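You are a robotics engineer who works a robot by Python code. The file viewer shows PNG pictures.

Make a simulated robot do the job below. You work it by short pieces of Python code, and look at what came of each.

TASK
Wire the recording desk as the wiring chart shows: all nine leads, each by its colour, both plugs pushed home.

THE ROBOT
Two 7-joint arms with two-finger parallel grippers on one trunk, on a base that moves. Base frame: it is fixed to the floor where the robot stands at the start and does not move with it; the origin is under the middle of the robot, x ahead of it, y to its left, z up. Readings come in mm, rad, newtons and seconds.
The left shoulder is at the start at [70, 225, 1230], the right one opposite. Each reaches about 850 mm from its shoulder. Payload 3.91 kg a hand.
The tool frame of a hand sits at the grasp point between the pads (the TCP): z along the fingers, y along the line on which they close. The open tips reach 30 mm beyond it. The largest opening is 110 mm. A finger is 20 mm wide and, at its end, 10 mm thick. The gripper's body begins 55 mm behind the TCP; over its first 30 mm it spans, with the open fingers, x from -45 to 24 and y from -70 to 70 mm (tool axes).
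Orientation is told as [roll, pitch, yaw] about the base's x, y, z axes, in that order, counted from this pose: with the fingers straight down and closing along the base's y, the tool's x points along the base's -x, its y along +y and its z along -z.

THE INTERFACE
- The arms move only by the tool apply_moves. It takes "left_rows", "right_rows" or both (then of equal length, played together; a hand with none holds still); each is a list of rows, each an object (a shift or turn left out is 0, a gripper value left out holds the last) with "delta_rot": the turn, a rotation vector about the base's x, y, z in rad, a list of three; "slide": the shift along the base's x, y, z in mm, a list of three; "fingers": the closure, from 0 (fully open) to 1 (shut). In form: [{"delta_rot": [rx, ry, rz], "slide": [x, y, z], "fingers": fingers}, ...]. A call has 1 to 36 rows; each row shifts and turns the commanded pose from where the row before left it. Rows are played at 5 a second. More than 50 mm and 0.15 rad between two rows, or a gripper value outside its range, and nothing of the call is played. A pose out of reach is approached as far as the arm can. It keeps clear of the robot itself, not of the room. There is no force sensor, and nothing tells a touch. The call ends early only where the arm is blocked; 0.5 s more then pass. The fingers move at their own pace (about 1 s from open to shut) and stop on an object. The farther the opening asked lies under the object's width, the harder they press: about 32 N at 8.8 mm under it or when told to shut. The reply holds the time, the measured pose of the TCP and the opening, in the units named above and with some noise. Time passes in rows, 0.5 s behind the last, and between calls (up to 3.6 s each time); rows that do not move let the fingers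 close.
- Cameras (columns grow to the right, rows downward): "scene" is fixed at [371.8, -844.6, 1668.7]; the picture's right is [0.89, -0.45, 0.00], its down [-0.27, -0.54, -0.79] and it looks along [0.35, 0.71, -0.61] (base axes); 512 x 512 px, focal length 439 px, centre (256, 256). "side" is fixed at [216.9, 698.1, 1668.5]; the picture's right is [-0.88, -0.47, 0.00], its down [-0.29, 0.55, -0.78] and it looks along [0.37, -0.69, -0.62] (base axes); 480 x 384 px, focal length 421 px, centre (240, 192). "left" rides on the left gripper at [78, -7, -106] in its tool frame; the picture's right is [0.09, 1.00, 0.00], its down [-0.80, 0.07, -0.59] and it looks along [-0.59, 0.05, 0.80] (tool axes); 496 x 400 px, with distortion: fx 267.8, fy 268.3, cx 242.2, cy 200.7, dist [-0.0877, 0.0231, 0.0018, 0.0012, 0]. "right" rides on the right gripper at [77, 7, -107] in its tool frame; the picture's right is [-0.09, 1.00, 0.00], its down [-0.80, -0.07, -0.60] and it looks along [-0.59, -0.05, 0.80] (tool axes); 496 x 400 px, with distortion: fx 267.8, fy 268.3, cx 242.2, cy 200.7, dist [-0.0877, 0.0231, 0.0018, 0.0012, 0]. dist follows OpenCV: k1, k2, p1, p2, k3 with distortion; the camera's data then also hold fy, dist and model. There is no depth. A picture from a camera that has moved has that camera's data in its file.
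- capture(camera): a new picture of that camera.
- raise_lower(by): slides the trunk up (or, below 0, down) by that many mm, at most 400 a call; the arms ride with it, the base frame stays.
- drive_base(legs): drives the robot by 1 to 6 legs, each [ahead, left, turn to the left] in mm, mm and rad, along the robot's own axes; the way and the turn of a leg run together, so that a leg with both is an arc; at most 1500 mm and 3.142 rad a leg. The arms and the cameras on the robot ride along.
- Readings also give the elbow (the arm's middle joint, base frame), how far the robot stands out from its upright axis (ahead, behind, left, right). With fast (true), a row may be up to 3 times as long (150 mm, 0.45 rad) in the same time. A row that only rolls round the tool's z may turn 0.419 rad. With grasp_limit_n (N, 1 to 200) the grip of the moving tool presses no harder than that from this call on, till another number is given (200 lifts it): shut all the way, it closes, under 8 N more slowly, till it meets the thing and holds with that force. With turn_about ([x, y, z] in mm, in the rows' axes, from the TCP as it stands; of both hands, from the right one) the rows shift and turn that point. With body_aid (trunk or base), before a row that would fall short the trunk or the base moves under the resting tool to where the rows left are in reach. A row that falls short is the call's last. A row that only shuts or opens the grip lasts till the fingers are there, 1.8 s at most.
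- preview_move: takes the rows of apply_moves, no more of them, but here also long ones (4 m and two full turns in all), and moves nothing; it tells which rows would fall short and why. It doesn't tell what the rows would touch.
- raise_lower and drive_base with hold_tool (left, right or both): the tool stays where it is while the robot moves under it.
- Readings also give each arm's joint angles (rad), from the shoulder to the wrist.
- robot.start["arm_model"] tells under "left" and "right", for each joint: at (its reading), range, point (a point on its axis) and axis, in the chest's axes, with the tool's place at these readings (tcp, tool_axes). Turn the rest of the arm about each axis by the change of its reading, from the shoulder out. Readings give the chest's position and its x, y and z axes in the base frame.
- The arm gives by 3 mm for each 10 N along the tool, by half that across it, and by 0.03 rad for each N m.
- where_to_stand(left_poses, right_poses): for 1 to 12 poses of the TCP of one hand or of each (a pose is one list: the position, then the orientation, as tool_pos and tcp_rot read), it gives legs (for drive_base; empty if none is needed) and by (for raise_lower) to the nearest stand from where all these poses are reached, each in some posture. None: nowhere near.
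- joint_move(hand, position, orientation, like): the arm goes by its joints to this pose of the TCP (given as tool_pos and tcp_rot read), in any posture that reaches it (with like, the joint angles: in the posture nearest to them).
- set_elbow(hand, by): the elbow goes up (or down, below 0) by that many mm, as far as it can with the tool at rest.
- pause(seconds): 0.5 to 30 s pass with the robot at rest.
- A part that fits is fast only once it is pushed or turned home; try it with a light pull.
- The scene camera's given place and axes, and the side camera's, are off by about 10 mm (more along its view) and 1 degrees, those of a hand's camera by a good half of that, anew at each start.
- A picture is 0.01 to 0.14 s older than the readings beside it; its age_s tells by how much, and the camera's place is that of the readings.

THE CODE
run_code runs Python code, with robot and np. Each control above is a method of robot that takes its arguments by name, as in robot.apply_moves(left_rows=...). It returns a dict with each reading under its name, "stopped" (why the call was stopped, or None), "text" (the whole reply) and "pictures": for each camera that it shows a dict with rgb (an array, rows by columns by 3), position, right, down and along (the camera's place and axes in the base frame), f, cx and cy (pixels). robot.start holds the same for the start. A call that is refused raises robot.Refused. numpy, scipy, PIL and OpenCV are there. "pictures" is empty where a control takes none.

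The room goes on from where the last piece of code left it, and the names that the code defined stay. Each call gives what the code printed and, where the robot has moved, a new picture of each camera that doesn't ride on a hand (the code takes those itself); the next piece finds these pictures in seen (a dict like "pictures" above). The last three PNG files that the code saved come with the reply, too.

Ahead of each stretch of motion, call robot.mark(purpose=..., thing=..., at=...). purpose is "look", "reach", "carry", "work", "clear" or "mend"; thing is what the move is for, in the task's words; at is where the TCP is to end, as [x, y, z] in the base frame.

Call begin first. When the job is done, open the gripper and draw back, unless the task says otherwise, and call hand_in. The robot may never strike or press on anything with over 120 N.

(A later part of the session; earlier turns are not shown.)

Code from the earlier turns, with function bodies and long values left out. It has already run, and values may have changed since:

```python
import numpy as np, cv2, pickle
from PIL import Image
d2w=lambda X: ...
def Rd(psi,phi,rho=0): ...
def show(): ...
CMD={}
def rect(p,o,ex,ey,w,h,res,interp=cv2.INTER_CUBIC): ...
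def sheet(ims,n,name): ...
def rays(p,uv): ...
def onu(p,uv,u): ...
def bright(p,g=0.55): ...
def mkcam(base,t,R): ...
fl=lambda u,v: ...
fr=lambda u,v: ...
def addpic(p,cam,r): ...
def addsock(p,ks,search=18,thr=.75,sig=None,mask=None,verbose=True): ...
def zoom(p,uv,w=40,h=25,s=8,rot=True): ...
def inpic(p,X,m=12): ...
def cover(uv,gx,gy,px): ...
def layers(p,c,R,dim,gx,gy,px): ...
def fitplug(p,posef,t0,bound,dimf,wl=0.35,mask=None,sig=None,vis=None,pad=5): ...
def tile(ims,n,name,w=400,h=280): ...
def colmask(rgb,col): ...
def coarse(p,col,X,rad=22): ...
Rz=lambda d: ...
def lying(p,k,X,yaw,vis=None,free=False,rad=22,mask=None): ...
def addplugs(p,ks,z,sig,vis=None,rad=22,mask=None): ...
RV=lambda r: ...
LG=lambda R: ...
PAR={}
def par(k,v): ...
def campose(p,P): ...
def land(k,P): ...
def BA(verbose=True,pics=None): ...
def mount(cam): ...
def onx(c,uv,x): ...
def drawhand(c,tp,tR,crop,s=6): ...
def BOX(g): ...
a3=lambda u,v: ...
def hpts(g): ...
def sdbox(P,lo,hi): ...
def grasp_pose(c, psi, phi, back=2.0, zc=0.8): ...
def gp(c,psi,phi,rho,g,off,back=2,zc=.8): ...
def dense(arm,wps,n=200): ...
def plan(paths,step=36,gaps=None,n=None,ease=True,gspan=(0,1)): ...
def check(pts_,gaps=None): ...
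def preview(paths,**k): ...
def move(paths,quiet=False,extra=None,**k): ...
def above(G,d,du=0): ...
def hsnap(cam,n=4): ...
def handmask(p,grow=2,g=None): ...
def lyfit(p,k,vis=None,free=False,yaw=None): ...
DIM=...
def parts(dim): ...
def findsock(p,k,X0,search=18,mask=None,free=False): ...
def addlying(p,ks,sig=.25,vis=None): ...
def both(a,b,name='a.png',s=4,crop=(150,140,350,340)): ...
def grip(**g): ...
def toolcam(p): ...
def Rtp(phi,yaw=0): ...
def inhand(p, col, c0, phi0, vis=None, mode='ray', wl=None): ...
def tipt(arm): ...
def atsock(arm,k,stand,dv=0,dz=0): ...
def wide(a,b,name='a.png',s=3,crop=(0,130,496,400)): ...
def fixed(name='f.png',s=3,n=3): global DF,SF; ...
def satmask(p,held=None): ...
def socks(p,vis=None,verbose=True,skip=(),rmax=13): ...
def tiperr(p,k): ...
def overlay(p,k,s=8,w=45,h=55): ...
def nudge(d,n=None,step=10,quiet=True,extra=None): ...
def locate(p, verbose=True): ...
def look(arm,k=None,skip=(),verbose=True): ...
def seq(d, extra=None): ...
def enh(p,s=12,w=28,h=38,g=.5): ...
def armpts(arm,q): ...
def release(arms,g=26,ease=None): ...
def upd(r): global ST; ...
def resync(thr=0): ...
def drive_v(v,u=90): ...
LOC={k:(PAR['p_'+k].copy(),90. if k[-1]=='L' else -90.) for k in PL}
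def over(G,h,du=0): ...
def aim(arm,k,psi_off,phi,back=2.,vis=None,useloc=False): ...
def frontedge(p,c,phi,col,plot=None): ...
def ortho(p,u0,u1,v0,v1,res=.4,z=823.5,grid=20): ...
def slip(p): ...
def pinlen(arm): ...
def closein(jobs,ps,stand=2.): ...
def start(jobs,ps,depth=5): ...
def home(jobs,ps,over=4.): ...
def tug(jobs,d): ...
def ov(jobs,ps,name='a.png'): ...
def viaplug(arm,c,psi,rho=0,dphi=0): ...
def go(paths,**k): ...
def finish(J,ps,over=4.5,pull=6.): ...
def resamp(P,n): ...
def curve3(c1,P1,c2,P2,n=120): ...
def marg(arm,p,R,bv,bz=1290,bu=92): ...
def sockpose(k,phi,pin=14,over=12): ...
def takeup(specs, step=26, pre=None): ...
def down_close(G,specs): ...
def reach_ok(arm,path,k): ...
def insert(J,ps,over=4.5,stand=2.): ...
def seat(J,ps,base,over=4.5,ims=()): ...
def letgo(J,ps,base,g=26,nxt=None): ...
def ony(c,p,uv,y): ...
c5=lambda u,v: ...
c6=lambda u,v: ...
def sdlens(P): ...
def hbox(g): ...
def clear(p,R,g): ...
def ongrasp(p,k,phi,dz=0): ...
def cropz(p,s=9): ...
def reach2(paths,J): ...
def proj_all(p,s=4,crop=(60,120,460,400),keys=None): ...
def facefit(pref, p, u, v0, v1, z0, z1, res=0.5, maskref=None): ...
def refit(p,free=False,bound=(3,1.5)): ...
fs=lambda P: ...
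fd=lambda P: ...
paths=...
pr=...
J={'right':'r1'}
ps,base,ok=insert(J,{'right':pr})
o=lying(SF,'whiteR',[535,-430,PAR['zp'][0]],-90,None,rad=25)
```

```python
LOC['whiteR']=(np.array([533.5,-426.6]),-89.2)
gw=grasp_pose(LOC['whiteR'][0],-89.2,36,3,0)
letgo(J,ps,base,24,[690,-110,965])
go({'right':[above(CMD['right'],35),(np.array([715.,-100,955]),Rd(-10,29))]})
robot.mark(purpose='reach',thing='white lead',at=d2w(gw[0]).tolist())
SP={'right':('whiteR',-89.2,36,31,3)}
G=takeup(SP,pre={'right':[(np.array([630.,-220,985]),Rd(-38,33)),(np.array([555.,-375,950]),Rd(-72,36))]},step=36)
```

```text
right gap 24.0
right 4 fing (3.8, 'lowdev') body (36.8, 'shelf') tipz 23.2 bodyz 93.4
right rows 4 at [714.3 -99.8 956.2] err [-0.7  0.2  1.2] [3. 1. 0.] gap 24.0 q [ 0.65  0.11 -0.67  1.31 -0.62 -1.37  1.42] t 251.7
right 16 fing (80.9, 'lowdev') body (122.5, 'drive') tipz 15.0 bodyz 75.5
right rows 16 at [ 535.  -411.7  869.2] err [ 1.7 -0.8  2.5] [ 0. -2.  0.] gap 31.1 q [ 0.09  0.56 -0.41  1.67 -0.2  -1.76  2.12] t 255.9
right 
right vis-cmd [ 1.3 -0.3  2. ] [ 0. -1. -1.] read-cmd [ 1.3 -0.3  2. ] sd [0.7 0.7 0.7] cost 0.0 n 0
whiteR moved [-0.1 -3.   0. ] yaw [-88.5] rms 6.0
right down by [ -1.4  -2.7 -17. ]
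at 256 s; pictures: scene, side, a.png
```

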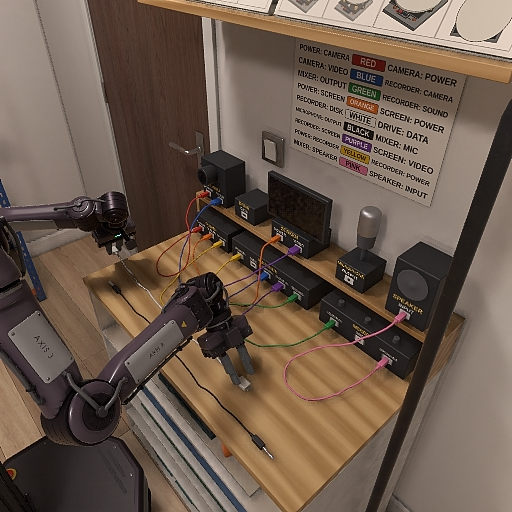

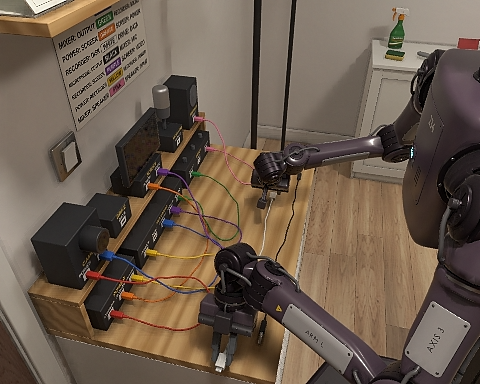

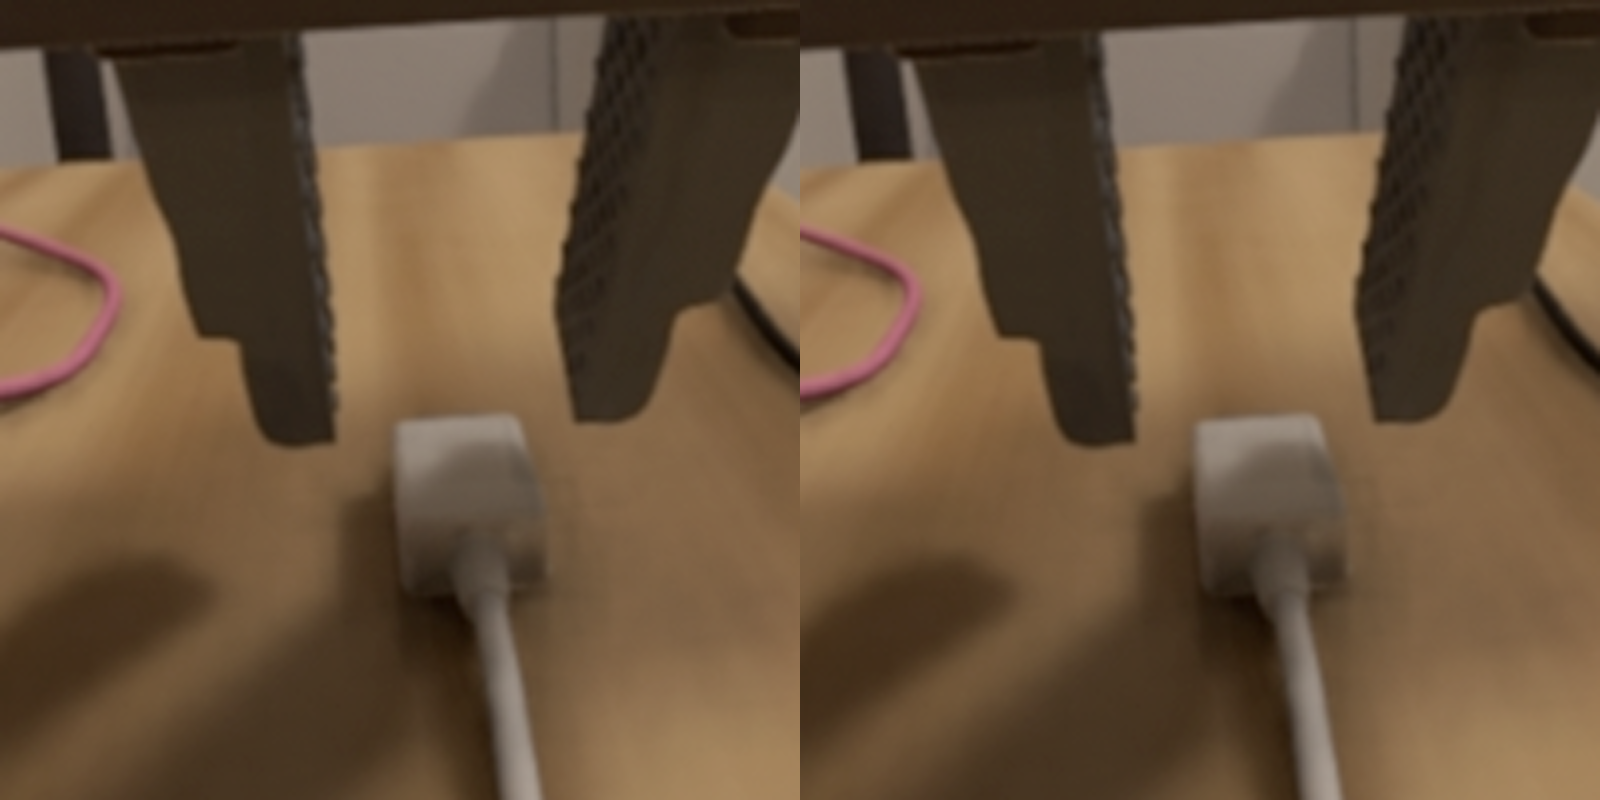

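```python
LOC['whiteR']=(np.array([533.4,-427.6]),-88.7)
G['right']=(G['right'][0]+[0,2,0.2],G['right'][1])
down_close(G,SP)
```

```text
right rows 3 at [ 531.8 -413.   851. ] err [-0.1 -1.3  1. ] [ 0. -2.  0.] gap 31.1 q [ 0.09  0.57 -0.44  1.63 -0.19 -1.72  2.15] t 256.8
right plug in tool [ 1.5  0.5 28.7] moved [-1.  -0.7] tipz -1.1
right gap 18.6 err [ 0.4 -0.9  1.3] t 257.6
right whiteR centre in tool [ 1.78 -0.25 28.76] shift (axis,up) [0.12 0.04]
at 258 s; pictures: scene, side, a.png
```

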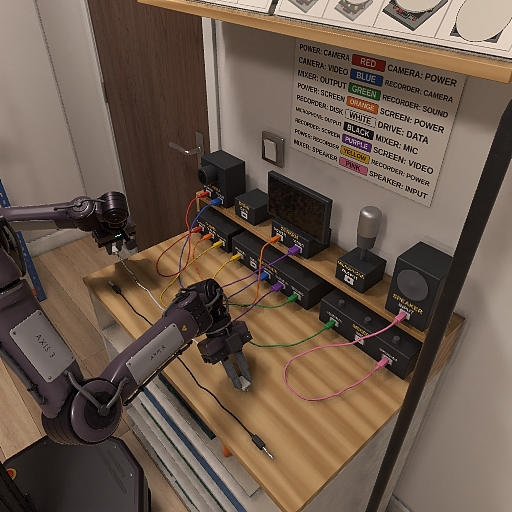

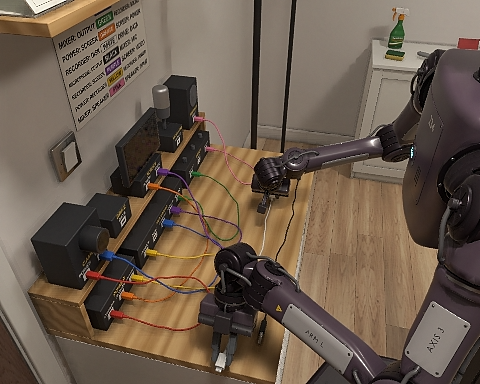

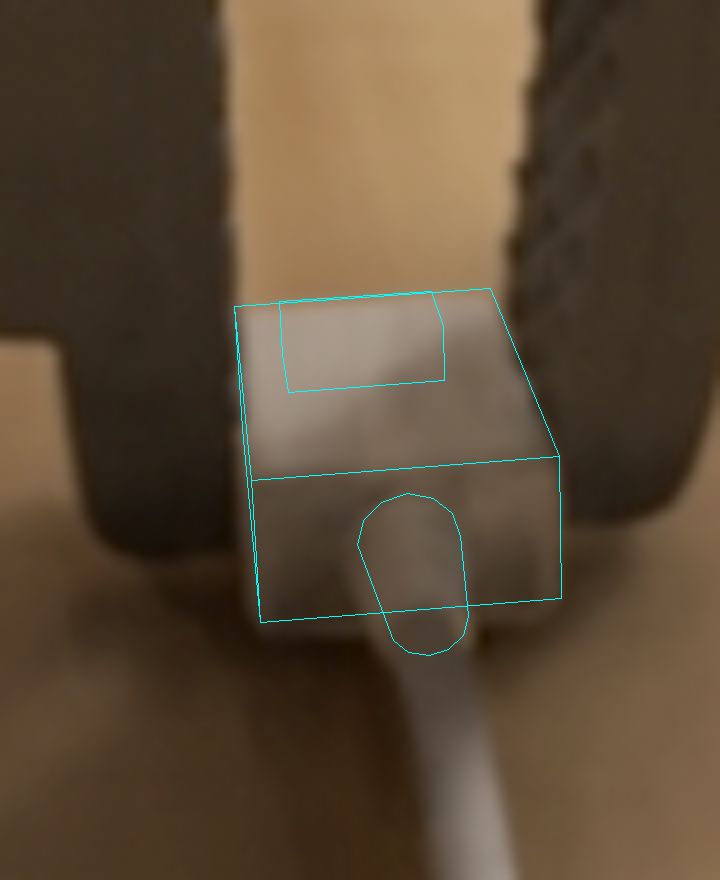

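```python
robot.mark(purpose='carry',thing='white lead',at=d2w(atsock('right','r2',9)[0]).tolist())
p1_={'left':[viaplug('left',(536,174,905),78),viaplug('left',(555,168,955),66,0,3),viaplug('left',(600,168,985),58,0,5)],
     'right':[viaplug('right',(534,-425,865),-86),viaplug('right',(550,-418,940),-68),viaplug('right',(610,-405,980),-55)]}
if go(p1_):
    paths={'right':[viaplug('right',(665,-265,990),-38),viaplug('right',(720,-150,955),-10),viaplug('right',(756,-132,885),0),viaplug('right',(768,-138,856),0),atsock('right','r2',16),atsock('right','r2',9)],
           'left':[viaplug('left',(630,205,995),55,0,5)]}
    if reach2(paths,{'right':'r2'}) and go(paths):
        pr=look('right','r2');print(slip(pr));Image.fromarray(overlay(pr,'r2')).save('a.png');Image.fromarray(proj_all(pr,3,(0,100,496,400))).save('b.png');fixed()
```

```text
left 8 fing (199.3, 'lens') body (174.4, 'lens') tipz 35.0 bodyz 105.2
right 8 fing (203.1, 'lowdev') body (218.6, 'scrbase') tipz -1.8 bodyz 58.7
left rows 8 at [ 592.7  154.5 1011.5] err [ 1.  -0.1  1.5] [-1. -2.  3.] gap 18.7 q [ 0.32  0.43 -0.54  1.92 -0.03 -1.94  1.5 ] t 260.2
right rows 8 at [ 601.2 -392.9 1003.7] err [-0.2 -0.7 -0.6] [-0. -1. -3.] gap 18.6 q [ 0.13  0.48 -0.15  1.94 -0.46 -1.74  1.58] t 260.2
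right 15 fing (22.8, 'lowdev') body (71.8, 'lowdev') tipz 22.8 bodyz 83.4
left 15 fing (181.9, 'lens') body (153.8, 'lens') tipz 157.6 bodyz 223.2
right rows 15 at [ 767.  -139.4  875.6] err [ 1.5 -0.1  1. ] [ 3. -2. -6.] gap 18.6 q [ 0.76  0.25 -0.96  1.05 -0.39 -0.88  1.28] t 264.3
left rows 15 at [ 622.   193.3 1019. ] err [ 1.1  1.3 -1. ] [2. 1. 2.] gap 18.7 q [ 0.32  0.43 -0.41  1.87 -0.06 -1.87  1.36] t 264.3
right r2(0.1,-0.4 r6 v0.3 REJ)
right vis-cmd [ 1.2 -0.5  0.2] [ 3. -2. -5.] read-cmd [ 1.2 -0.5  0.2] sd [0.7 0.7 0.7] cost 0.0 n 0
right r2 tip [-7.81 -0.6   0.23] axis [-0.2  0.1]
0.82
at 264 s; pictures: scene, side, a.png, b.png, f.png
```

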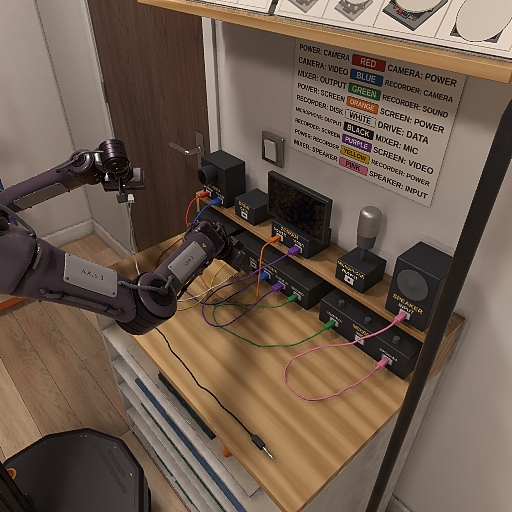

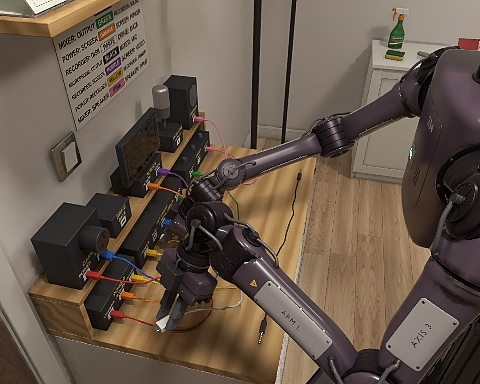

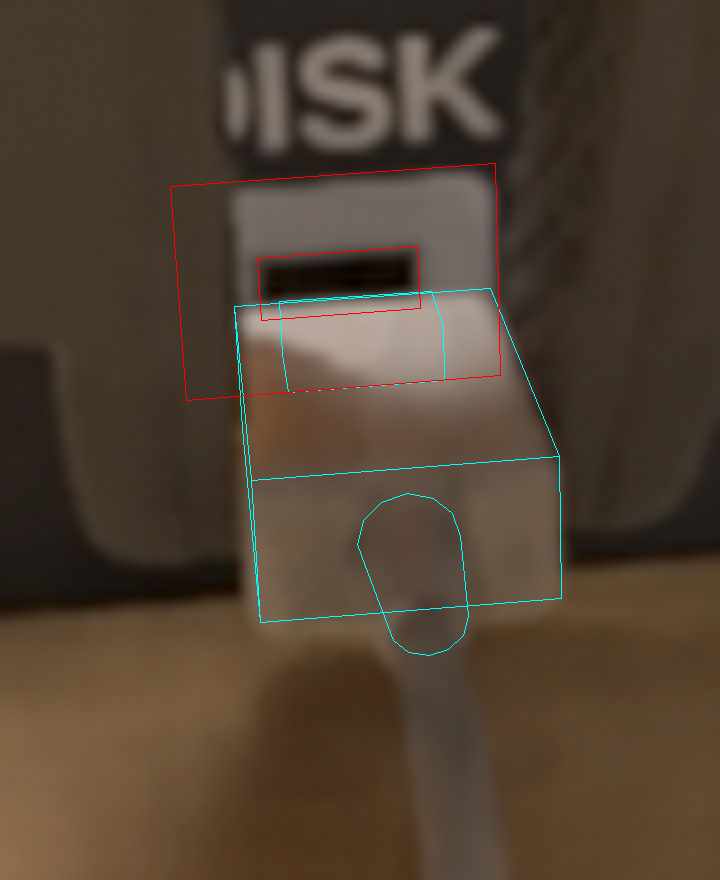

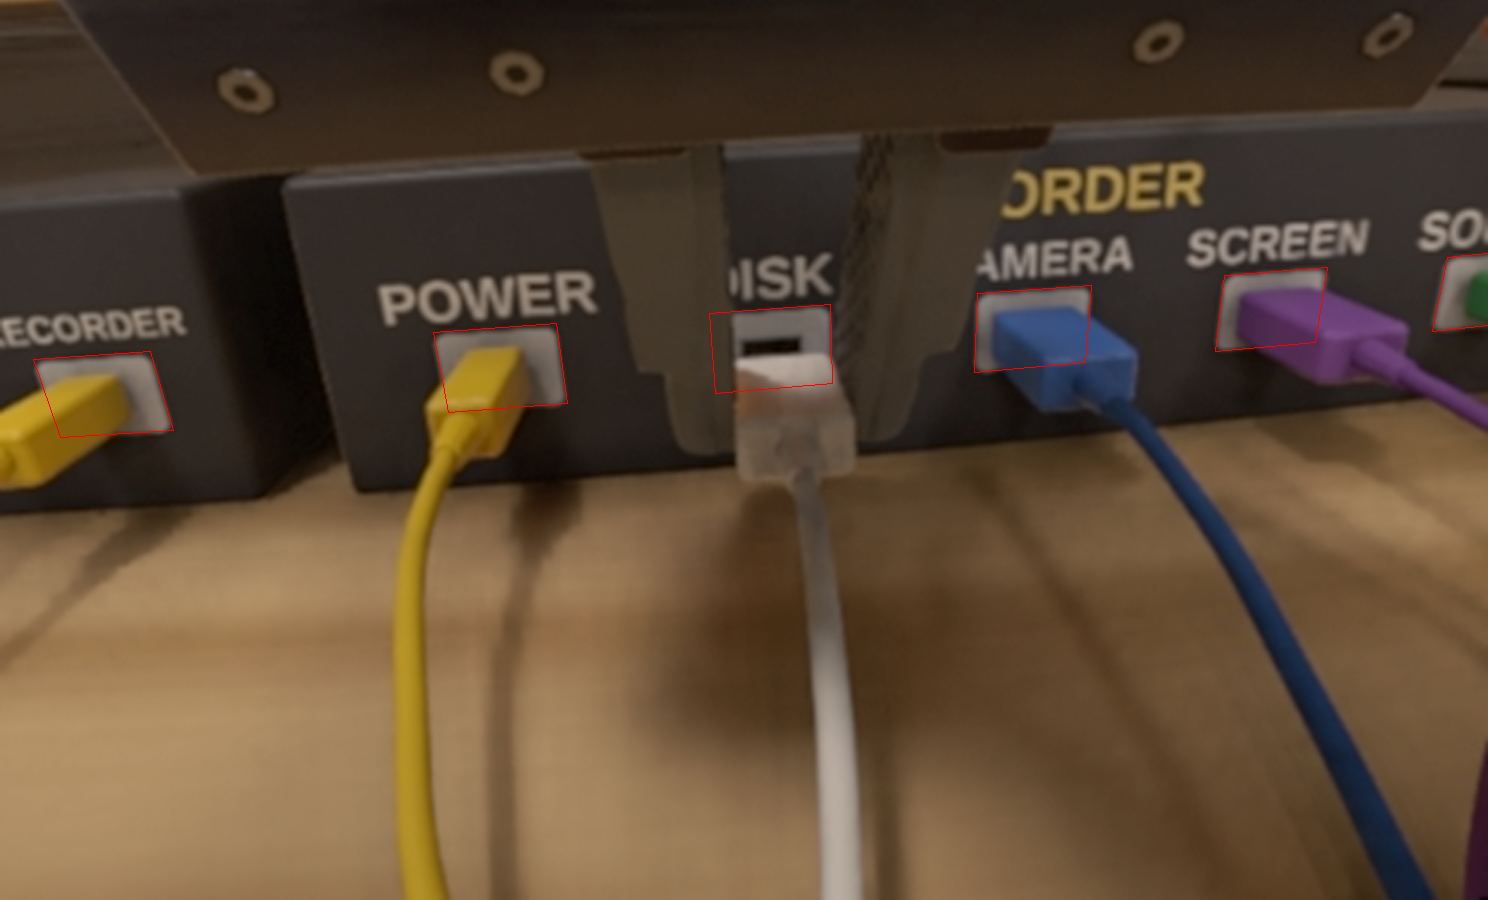

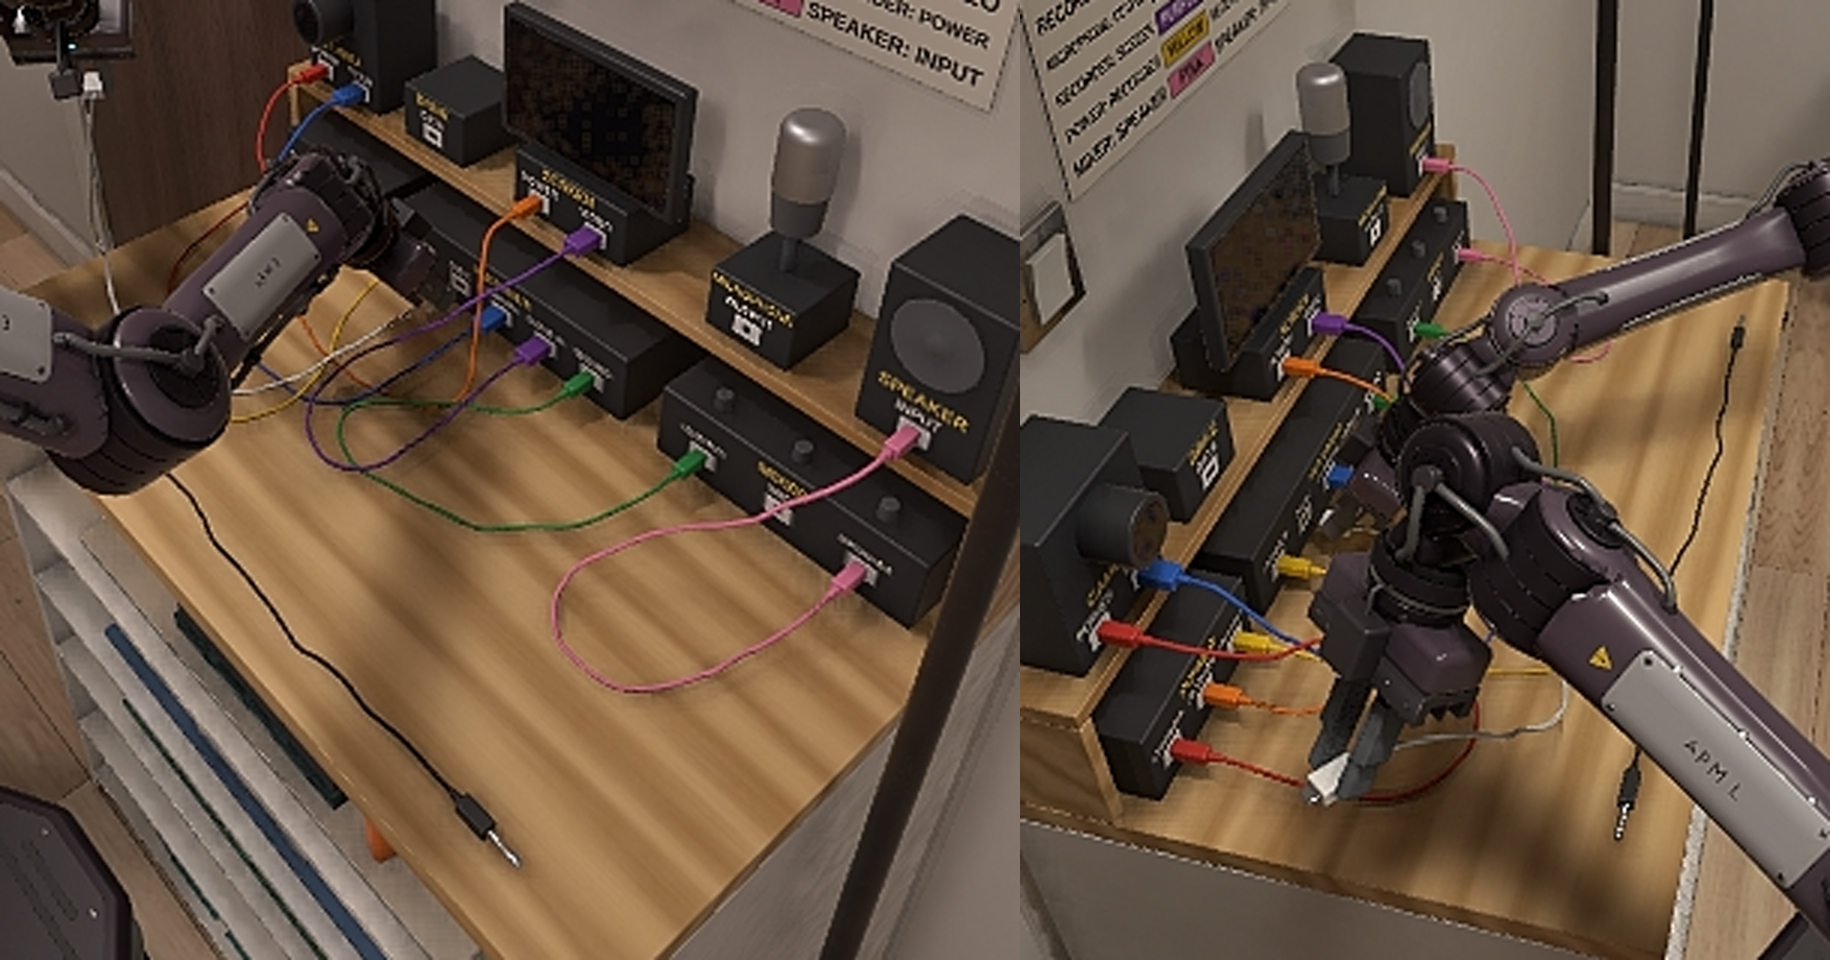

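```python
REF={}
look0=look
def shiftp(p,d):
    p['position']=p['position']+d;p['vp']=p['vp']+d
def look(arm,k=None,skip=(),verbose=True):
    p=hsnap(arm);socks(p,verbose=verbose,skip=skip);locate(p,verbose)
    if k and k in REF:
        d,rms,n=facefit(REF[k][0],p,*REF[k][1]);print('   facefit',d.round(2),round(float(rms),1),n)
        if np.abs(d).max()<2.5: shiftp(p,d)
    if k: e,an=tiperr(p,k);p['err']=e;print(arm,k,'tip',e.round(2),'axis',an.round(1))
    return p
shiftp(pr,np.array([0,-.1,.35]));pr['err']=tiperr(pr,'r2')[0];print(pr['err'])
REF['r2']=(pr,(814.5,-270,-60,858,892))
J={'right':'r2'};ps,base,ok=insert(J,{'right':pr});print(ok)
```

```text
[-7.809 -0.696  0.58 ]
   facefit [0.13 0.15 0.23] 2.8 15608
right r2 tip [-2.83 -0.2  -0.15] axis [-0.2  0.1]
right base lag [ 0.3 -0.9  0.4] slip 1.02
   facefit [0.82 0.3  0.9 ] 3.5 15404
right r2 tip [3.53 0.27 0.49] axis [-0.2 -0.3]
right slip 0.44 lag [-2.  -0.4  1.2] [ 0.  6. -5.]
   facefit [ 0.52 -0.41 -0.35] 4.1 15032
right r2 tip [9.41 0.19 0.42] axis [-0.1 -0.5]
right HOME slip 0.47 lag [-5.9 -0.6  1.2] [-2.  8. -2.]
pressed by {'right': np.float64(6.2)}
   facefit [ 0.62 -0.45  0.7 ] 4.1 15238
right r2 tip [9.31 0.2  0.59] axis [-0.1  0.3]
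right TUG slip 0.48 lag [ 2.1 -0.6  0.8] [-1. -5. -3.]
right depth change under pull -0.1
True
at 268 s; pictures: scene, side, a.png
```

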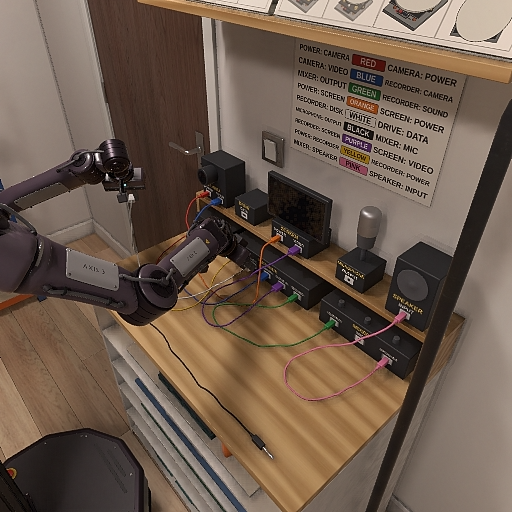

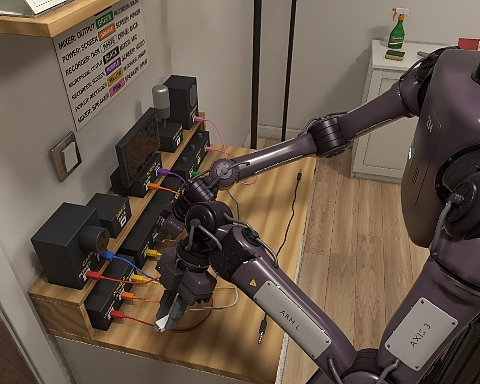

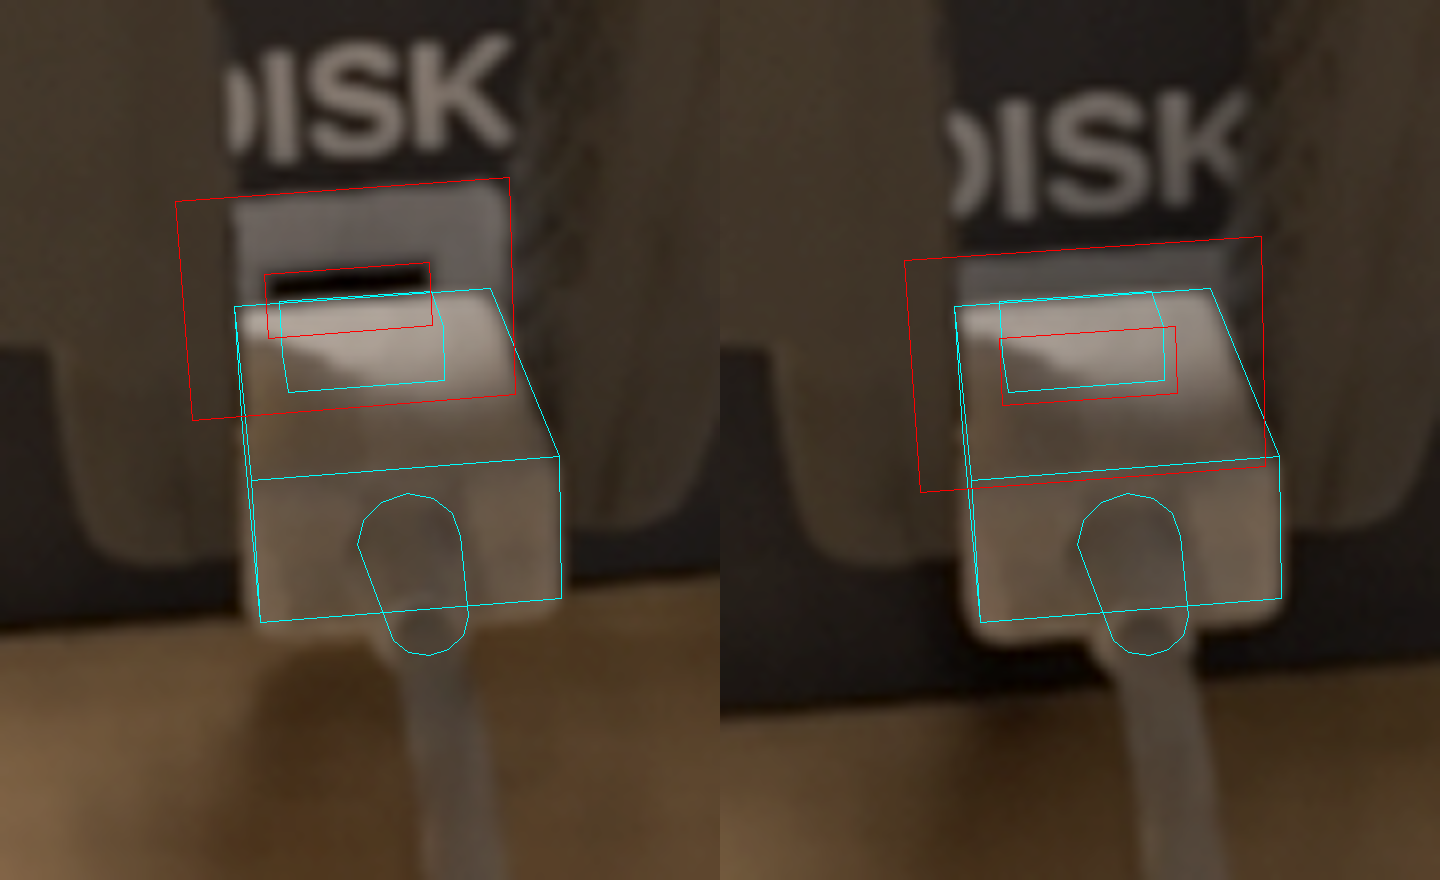

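```python
parkR=(np.array([500.,-340,950]),Rd(-62,38));print(marg('right',*parkR,-63,1320))
letgo(J,ps,base,30,parkR[0])
go({'right':[above(CMD['right'],35),(np.array([705.,-135,965]),Rd(-8,36))]})
robot.mark(purpose='carry',thing='white lead',at=d2w(atsock('left','drive',9)[0]).tolist())
paths={'right':[(np.array([600.,-245,985]),Rd(-38,37)),parkR],
       'left':[viaplug('left',(690,90,1010),35,0,3),viaplug('left',(750,-30,1000),8),viaplug('left',(788,-57,977),0),atsock('left','drive',18),atsock('left','drive',9)]}
if reach2(paths,{'left':'drive'}) and go(paths,gaps={'right':24}):
    pl=look('left','drive');print(slip(pl));Image.fromarray(overlay(pl,'drive')).save('a.png');Image.fromarray(proj_all(pl,3,(0,100,496,400))).save('b.png');fixed()
```

```text
0.2
right gap 29.8
right 5 fing (4.9, 'lowdev') body (54.7, 'shelf') tipz 22.9 bodyz 83.4
right rows 5 at [ 705.8 -134.4  966.2] err [0.8 0.6 1.2] [-2. -0. -5.] gap 29.8 q [ 0.61  0.3  -0.76  1.51 -0.58 -1.31  1.46] t 270.4
right 13 fing (95.1, 'lowdev') body (145.7, 'drive') tipz 98.6 bodyz 154.2
left 13 fing (24.7, 'drive') body (62.3, 'lens') tipz 143.7 bodyz 214.0
right rows 13 at [ 499.5 -340.7  951.1] err [-0.5 -0.7  1.1] [2. 0. 0.] gap 23.5 q [-0.03  0.69 -0.48  2.13 -0.31 -1.82  1.97] t 274.0
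left rows 13 at [802.  -58.9 995.4] err [-0.1  0.6 -1.3] [-2. -1. -2.] gap 18.8 q [ 0.88 -0.14 -0.48  0.85 -0.3  -1.28  0.77] t 274.0
left drive(0.6,-0.4 r5 v0.4)
left vis-cmd [-0.1  0.  -0.6] [-3. -1. -3.] read-cmd [-0.2  0.5 -0.9] sd [0.61 0.21 0.4 ] cost 0.8 n 1
left drive tip [-9.03 -0.13 -0.57] axis [-0.1  0. ]
6.46
at 274 s; pictures: scene, side, a.png, b.png, f.png
```

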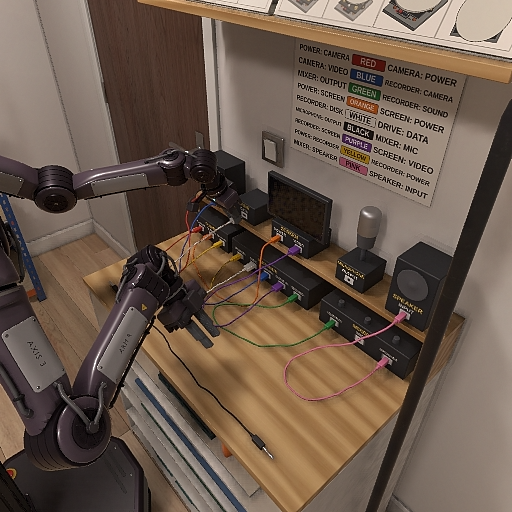

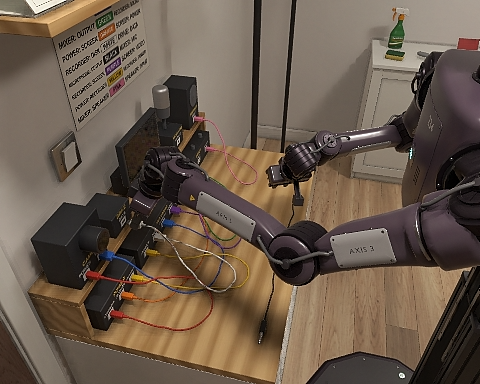

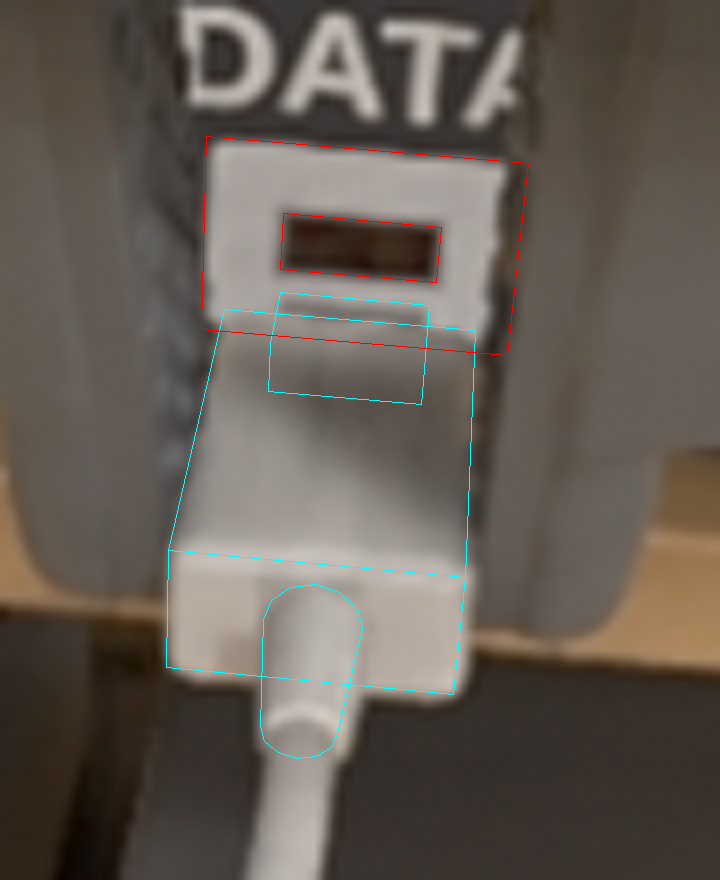

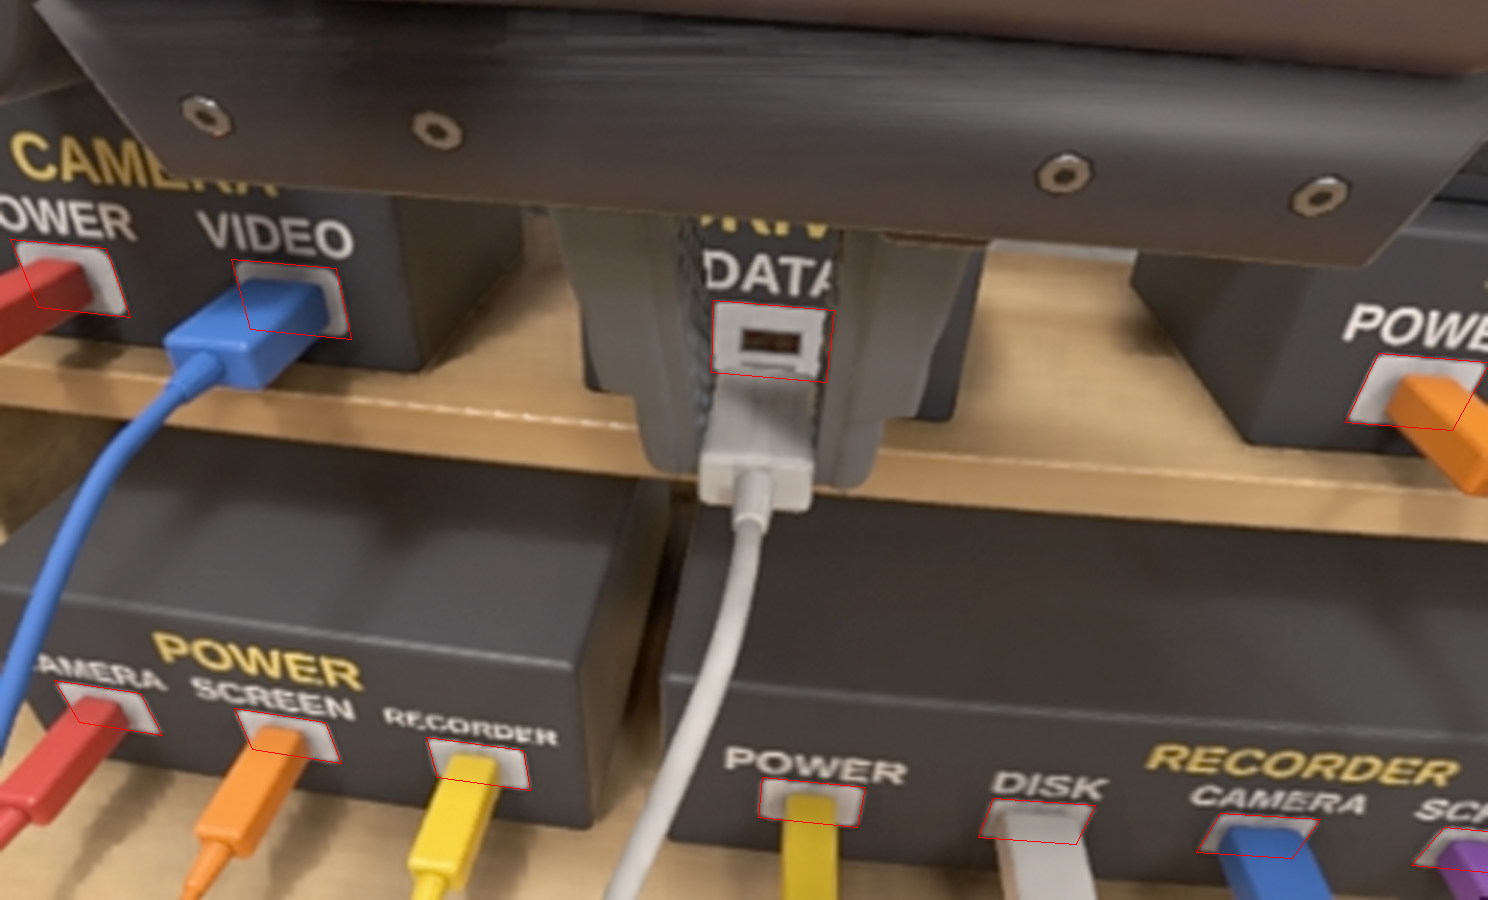

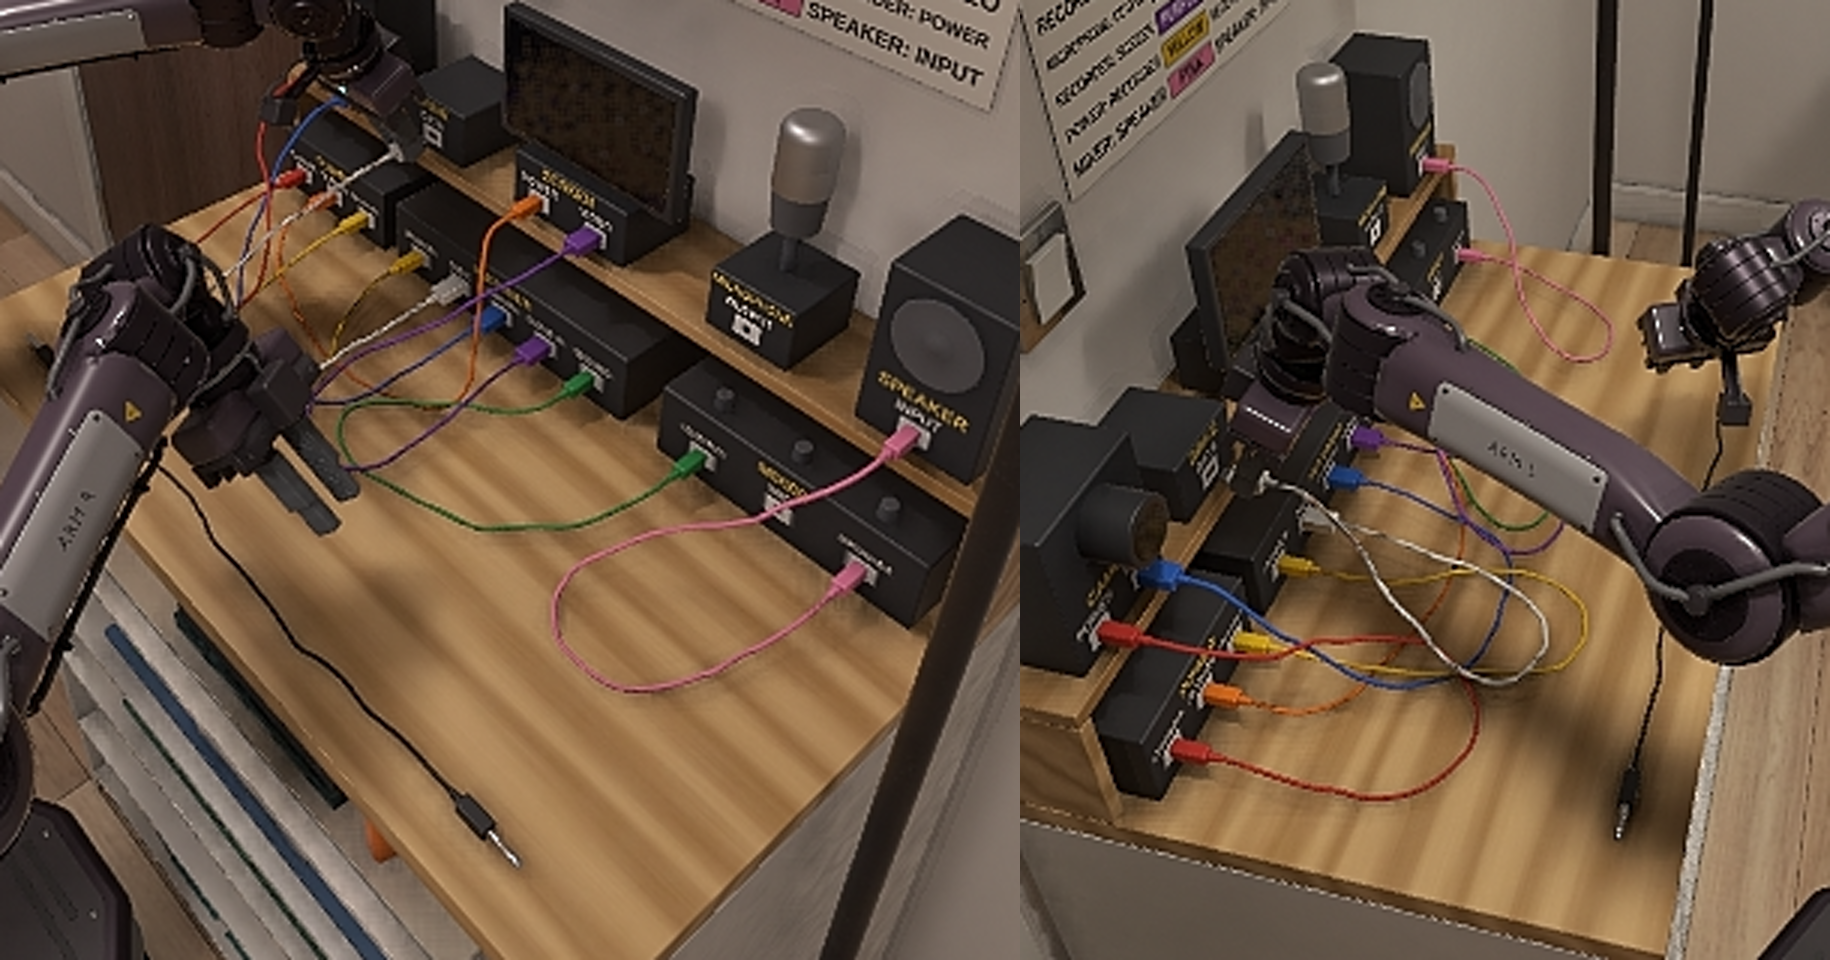

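```python
REF['drive']=(pl,(849.5,-240,130,978,1004))
J={'left':'drive'};ps,base,ok=insert(J,{'left':pl});print(ok)
```

```text
facefit [-0.16 -0.19  0.18] 5.7 13842
left drive tip [-1.74  0.05  0.79] axis [-0. -0.]
left base lag [ 0.2 -0.   0.3] slip 6.72
   facefit [ 0.39 -0.24 -0.14] 8.4 13224
left drive tip [ 2.73 -0.16  0.54] axis [-0.2 -0.3]
left slip 0.32 lag [-2.9 -0.1  1. ] [-1.  5. -4.]
   facefit [0.45 0.49 0.06] 14.4 12214
left drive tip [ 9.24 -0.22  0.5 ] axis [-0.1 -0.6]
left HOME slip 6.58 lag [-6.9 -0.3  1.1] [ 2. 11. -3.]
pressed by {'left': np.float64(7.2)}
   facefit [ 0.8  -0.25  0.01] 14.1 12299
left drive tip [ 9.17 -0.16  0.58] axis [-0.   0.2]
left TUG slip 6.83 lag [ 2.  -0.2  0.7] [-3. -4. -1.]
left depth change under pull -0.08
True
at 278 s; pictures: scene, side, a.png
```

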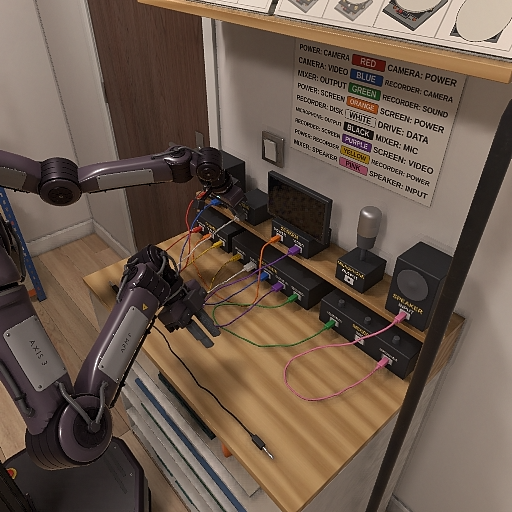

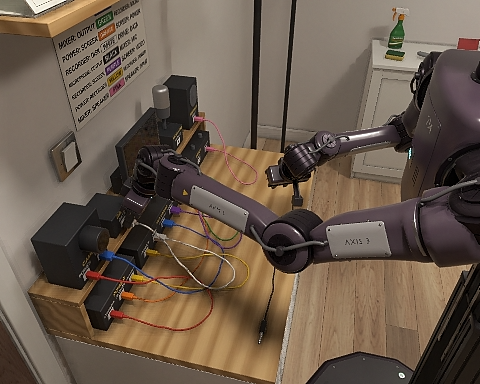

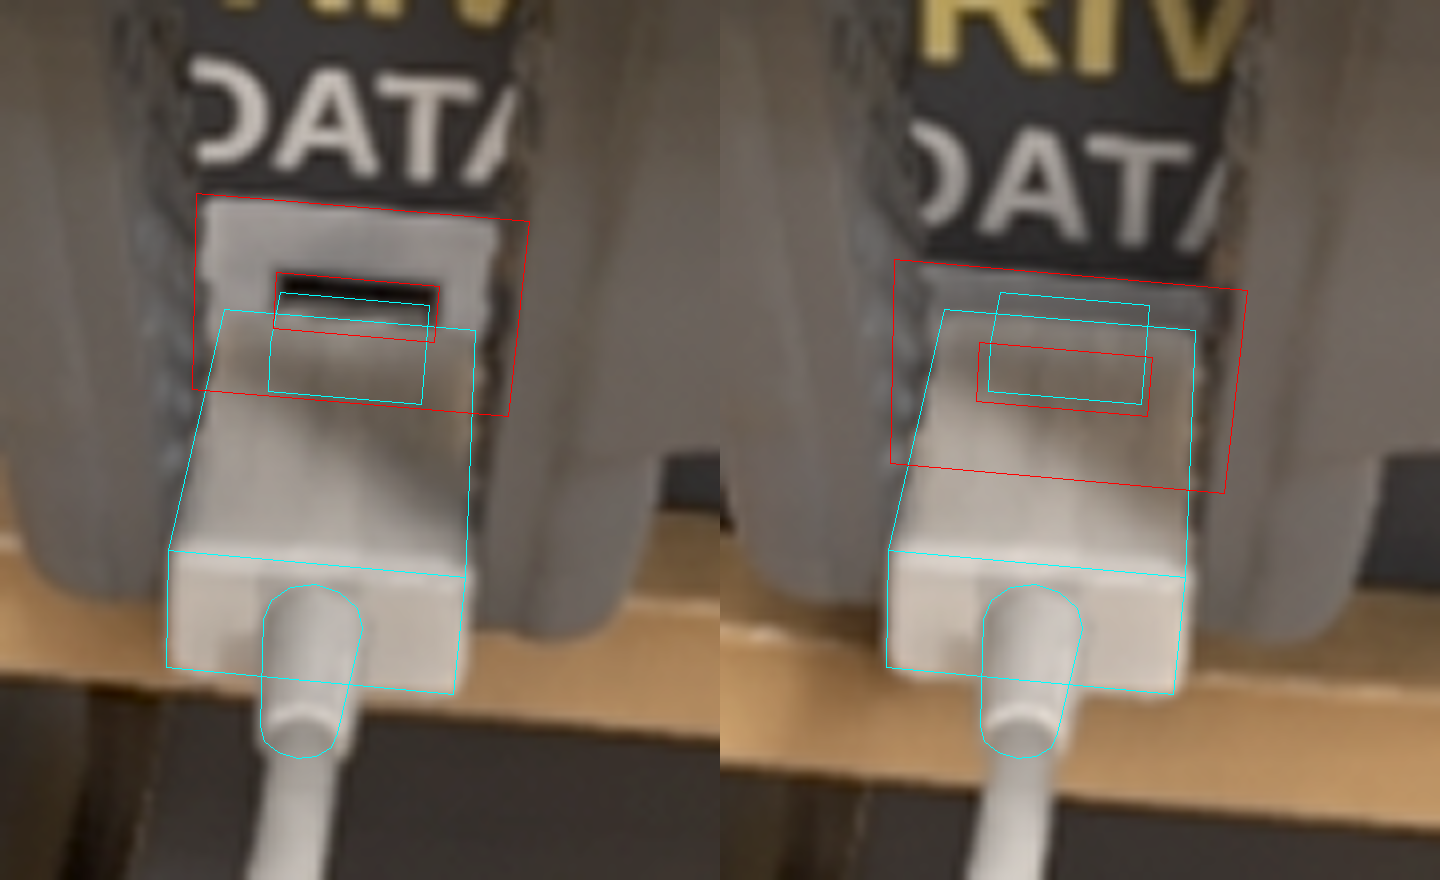

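```python
parkL=(np.array([500.,220,955]),Rd(65,32));print(marg('left',*parkL,-63,1320))
letgo(J,ps,base,30,parkL[0])
if go({'left':[above(CMD['left'],40),(np.array([715.,5,1040]),Rd(12,28)),(np.array([595.,135,1005]),Rd(42,31)),parkL]},gaps={'left':24},gspan=(.3,1)):
    robot.mark(purpose='reach',thing='black lead',at=d2w(grasp_pose(LOC['blackR'][0],-90,36,3,0)[0]).tolist())
    drive_v(-252);show();fixed()
    print(lying(DF,'blackL',[*LOC['blackL'][0],PAR['zp'][0]],90,None,rad=0),lying(SF,'blackR',[*LOC['blackR'][0],PAR['zp'][0]],-90,None,rad=0))
    for ph in (26,36): print(ph,[marg('right',*q,-252,1320) for q in (grasp_pose(LOC['blackR'][0],-90,ph,3,0),over(grasp_pose(LOC['blackR'][0],-90,ph,3,0),55))])
```

```text
0.19
left gap 30.1
left 17 fing (6.9, 'drive') body (50.3, 'screen') tipz 102.7 bodyz 167.3
left rows 17 at [499.6 219.9 954.6] err [-0.4 -0.1 -0.4] [-5. -2. -6.] gap 24.0 q [-0.06  0.65 -0.42  2.13  0.   -1.81  1.66] t 282.9
base (array([  83.233, -252.175]), 0.258)
left [497.8  27.6 955. ] [64.28 31.86 -0.15] gap 24.0 q [-0.06  0.65 -0.42  2.13  0.   -1.81  1.66] elb [ 160.  148. 1074.]
right [ 493.9 -531.1  950.7] [-62.51  37.87   0.05] gap 23.5 q [-0.02  0.69 -0.48  2.12 -0.31 -1.82  1.97] elb [ 167. -659. 1083.]
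t 285.0 chest [  89. -253. 1320.]
(array([468.995,  54.805, 826.594]), array([89.271]), np.float64(26.757664078030796)) (array([ 465.447, -554.923,  826.594]), array([-89.631]), np.float64(15.533614869027192))
26 [0.26, 0.12]
36 [0.17, 0.04]
at 285 s; pictures: scene, side, f.png
```

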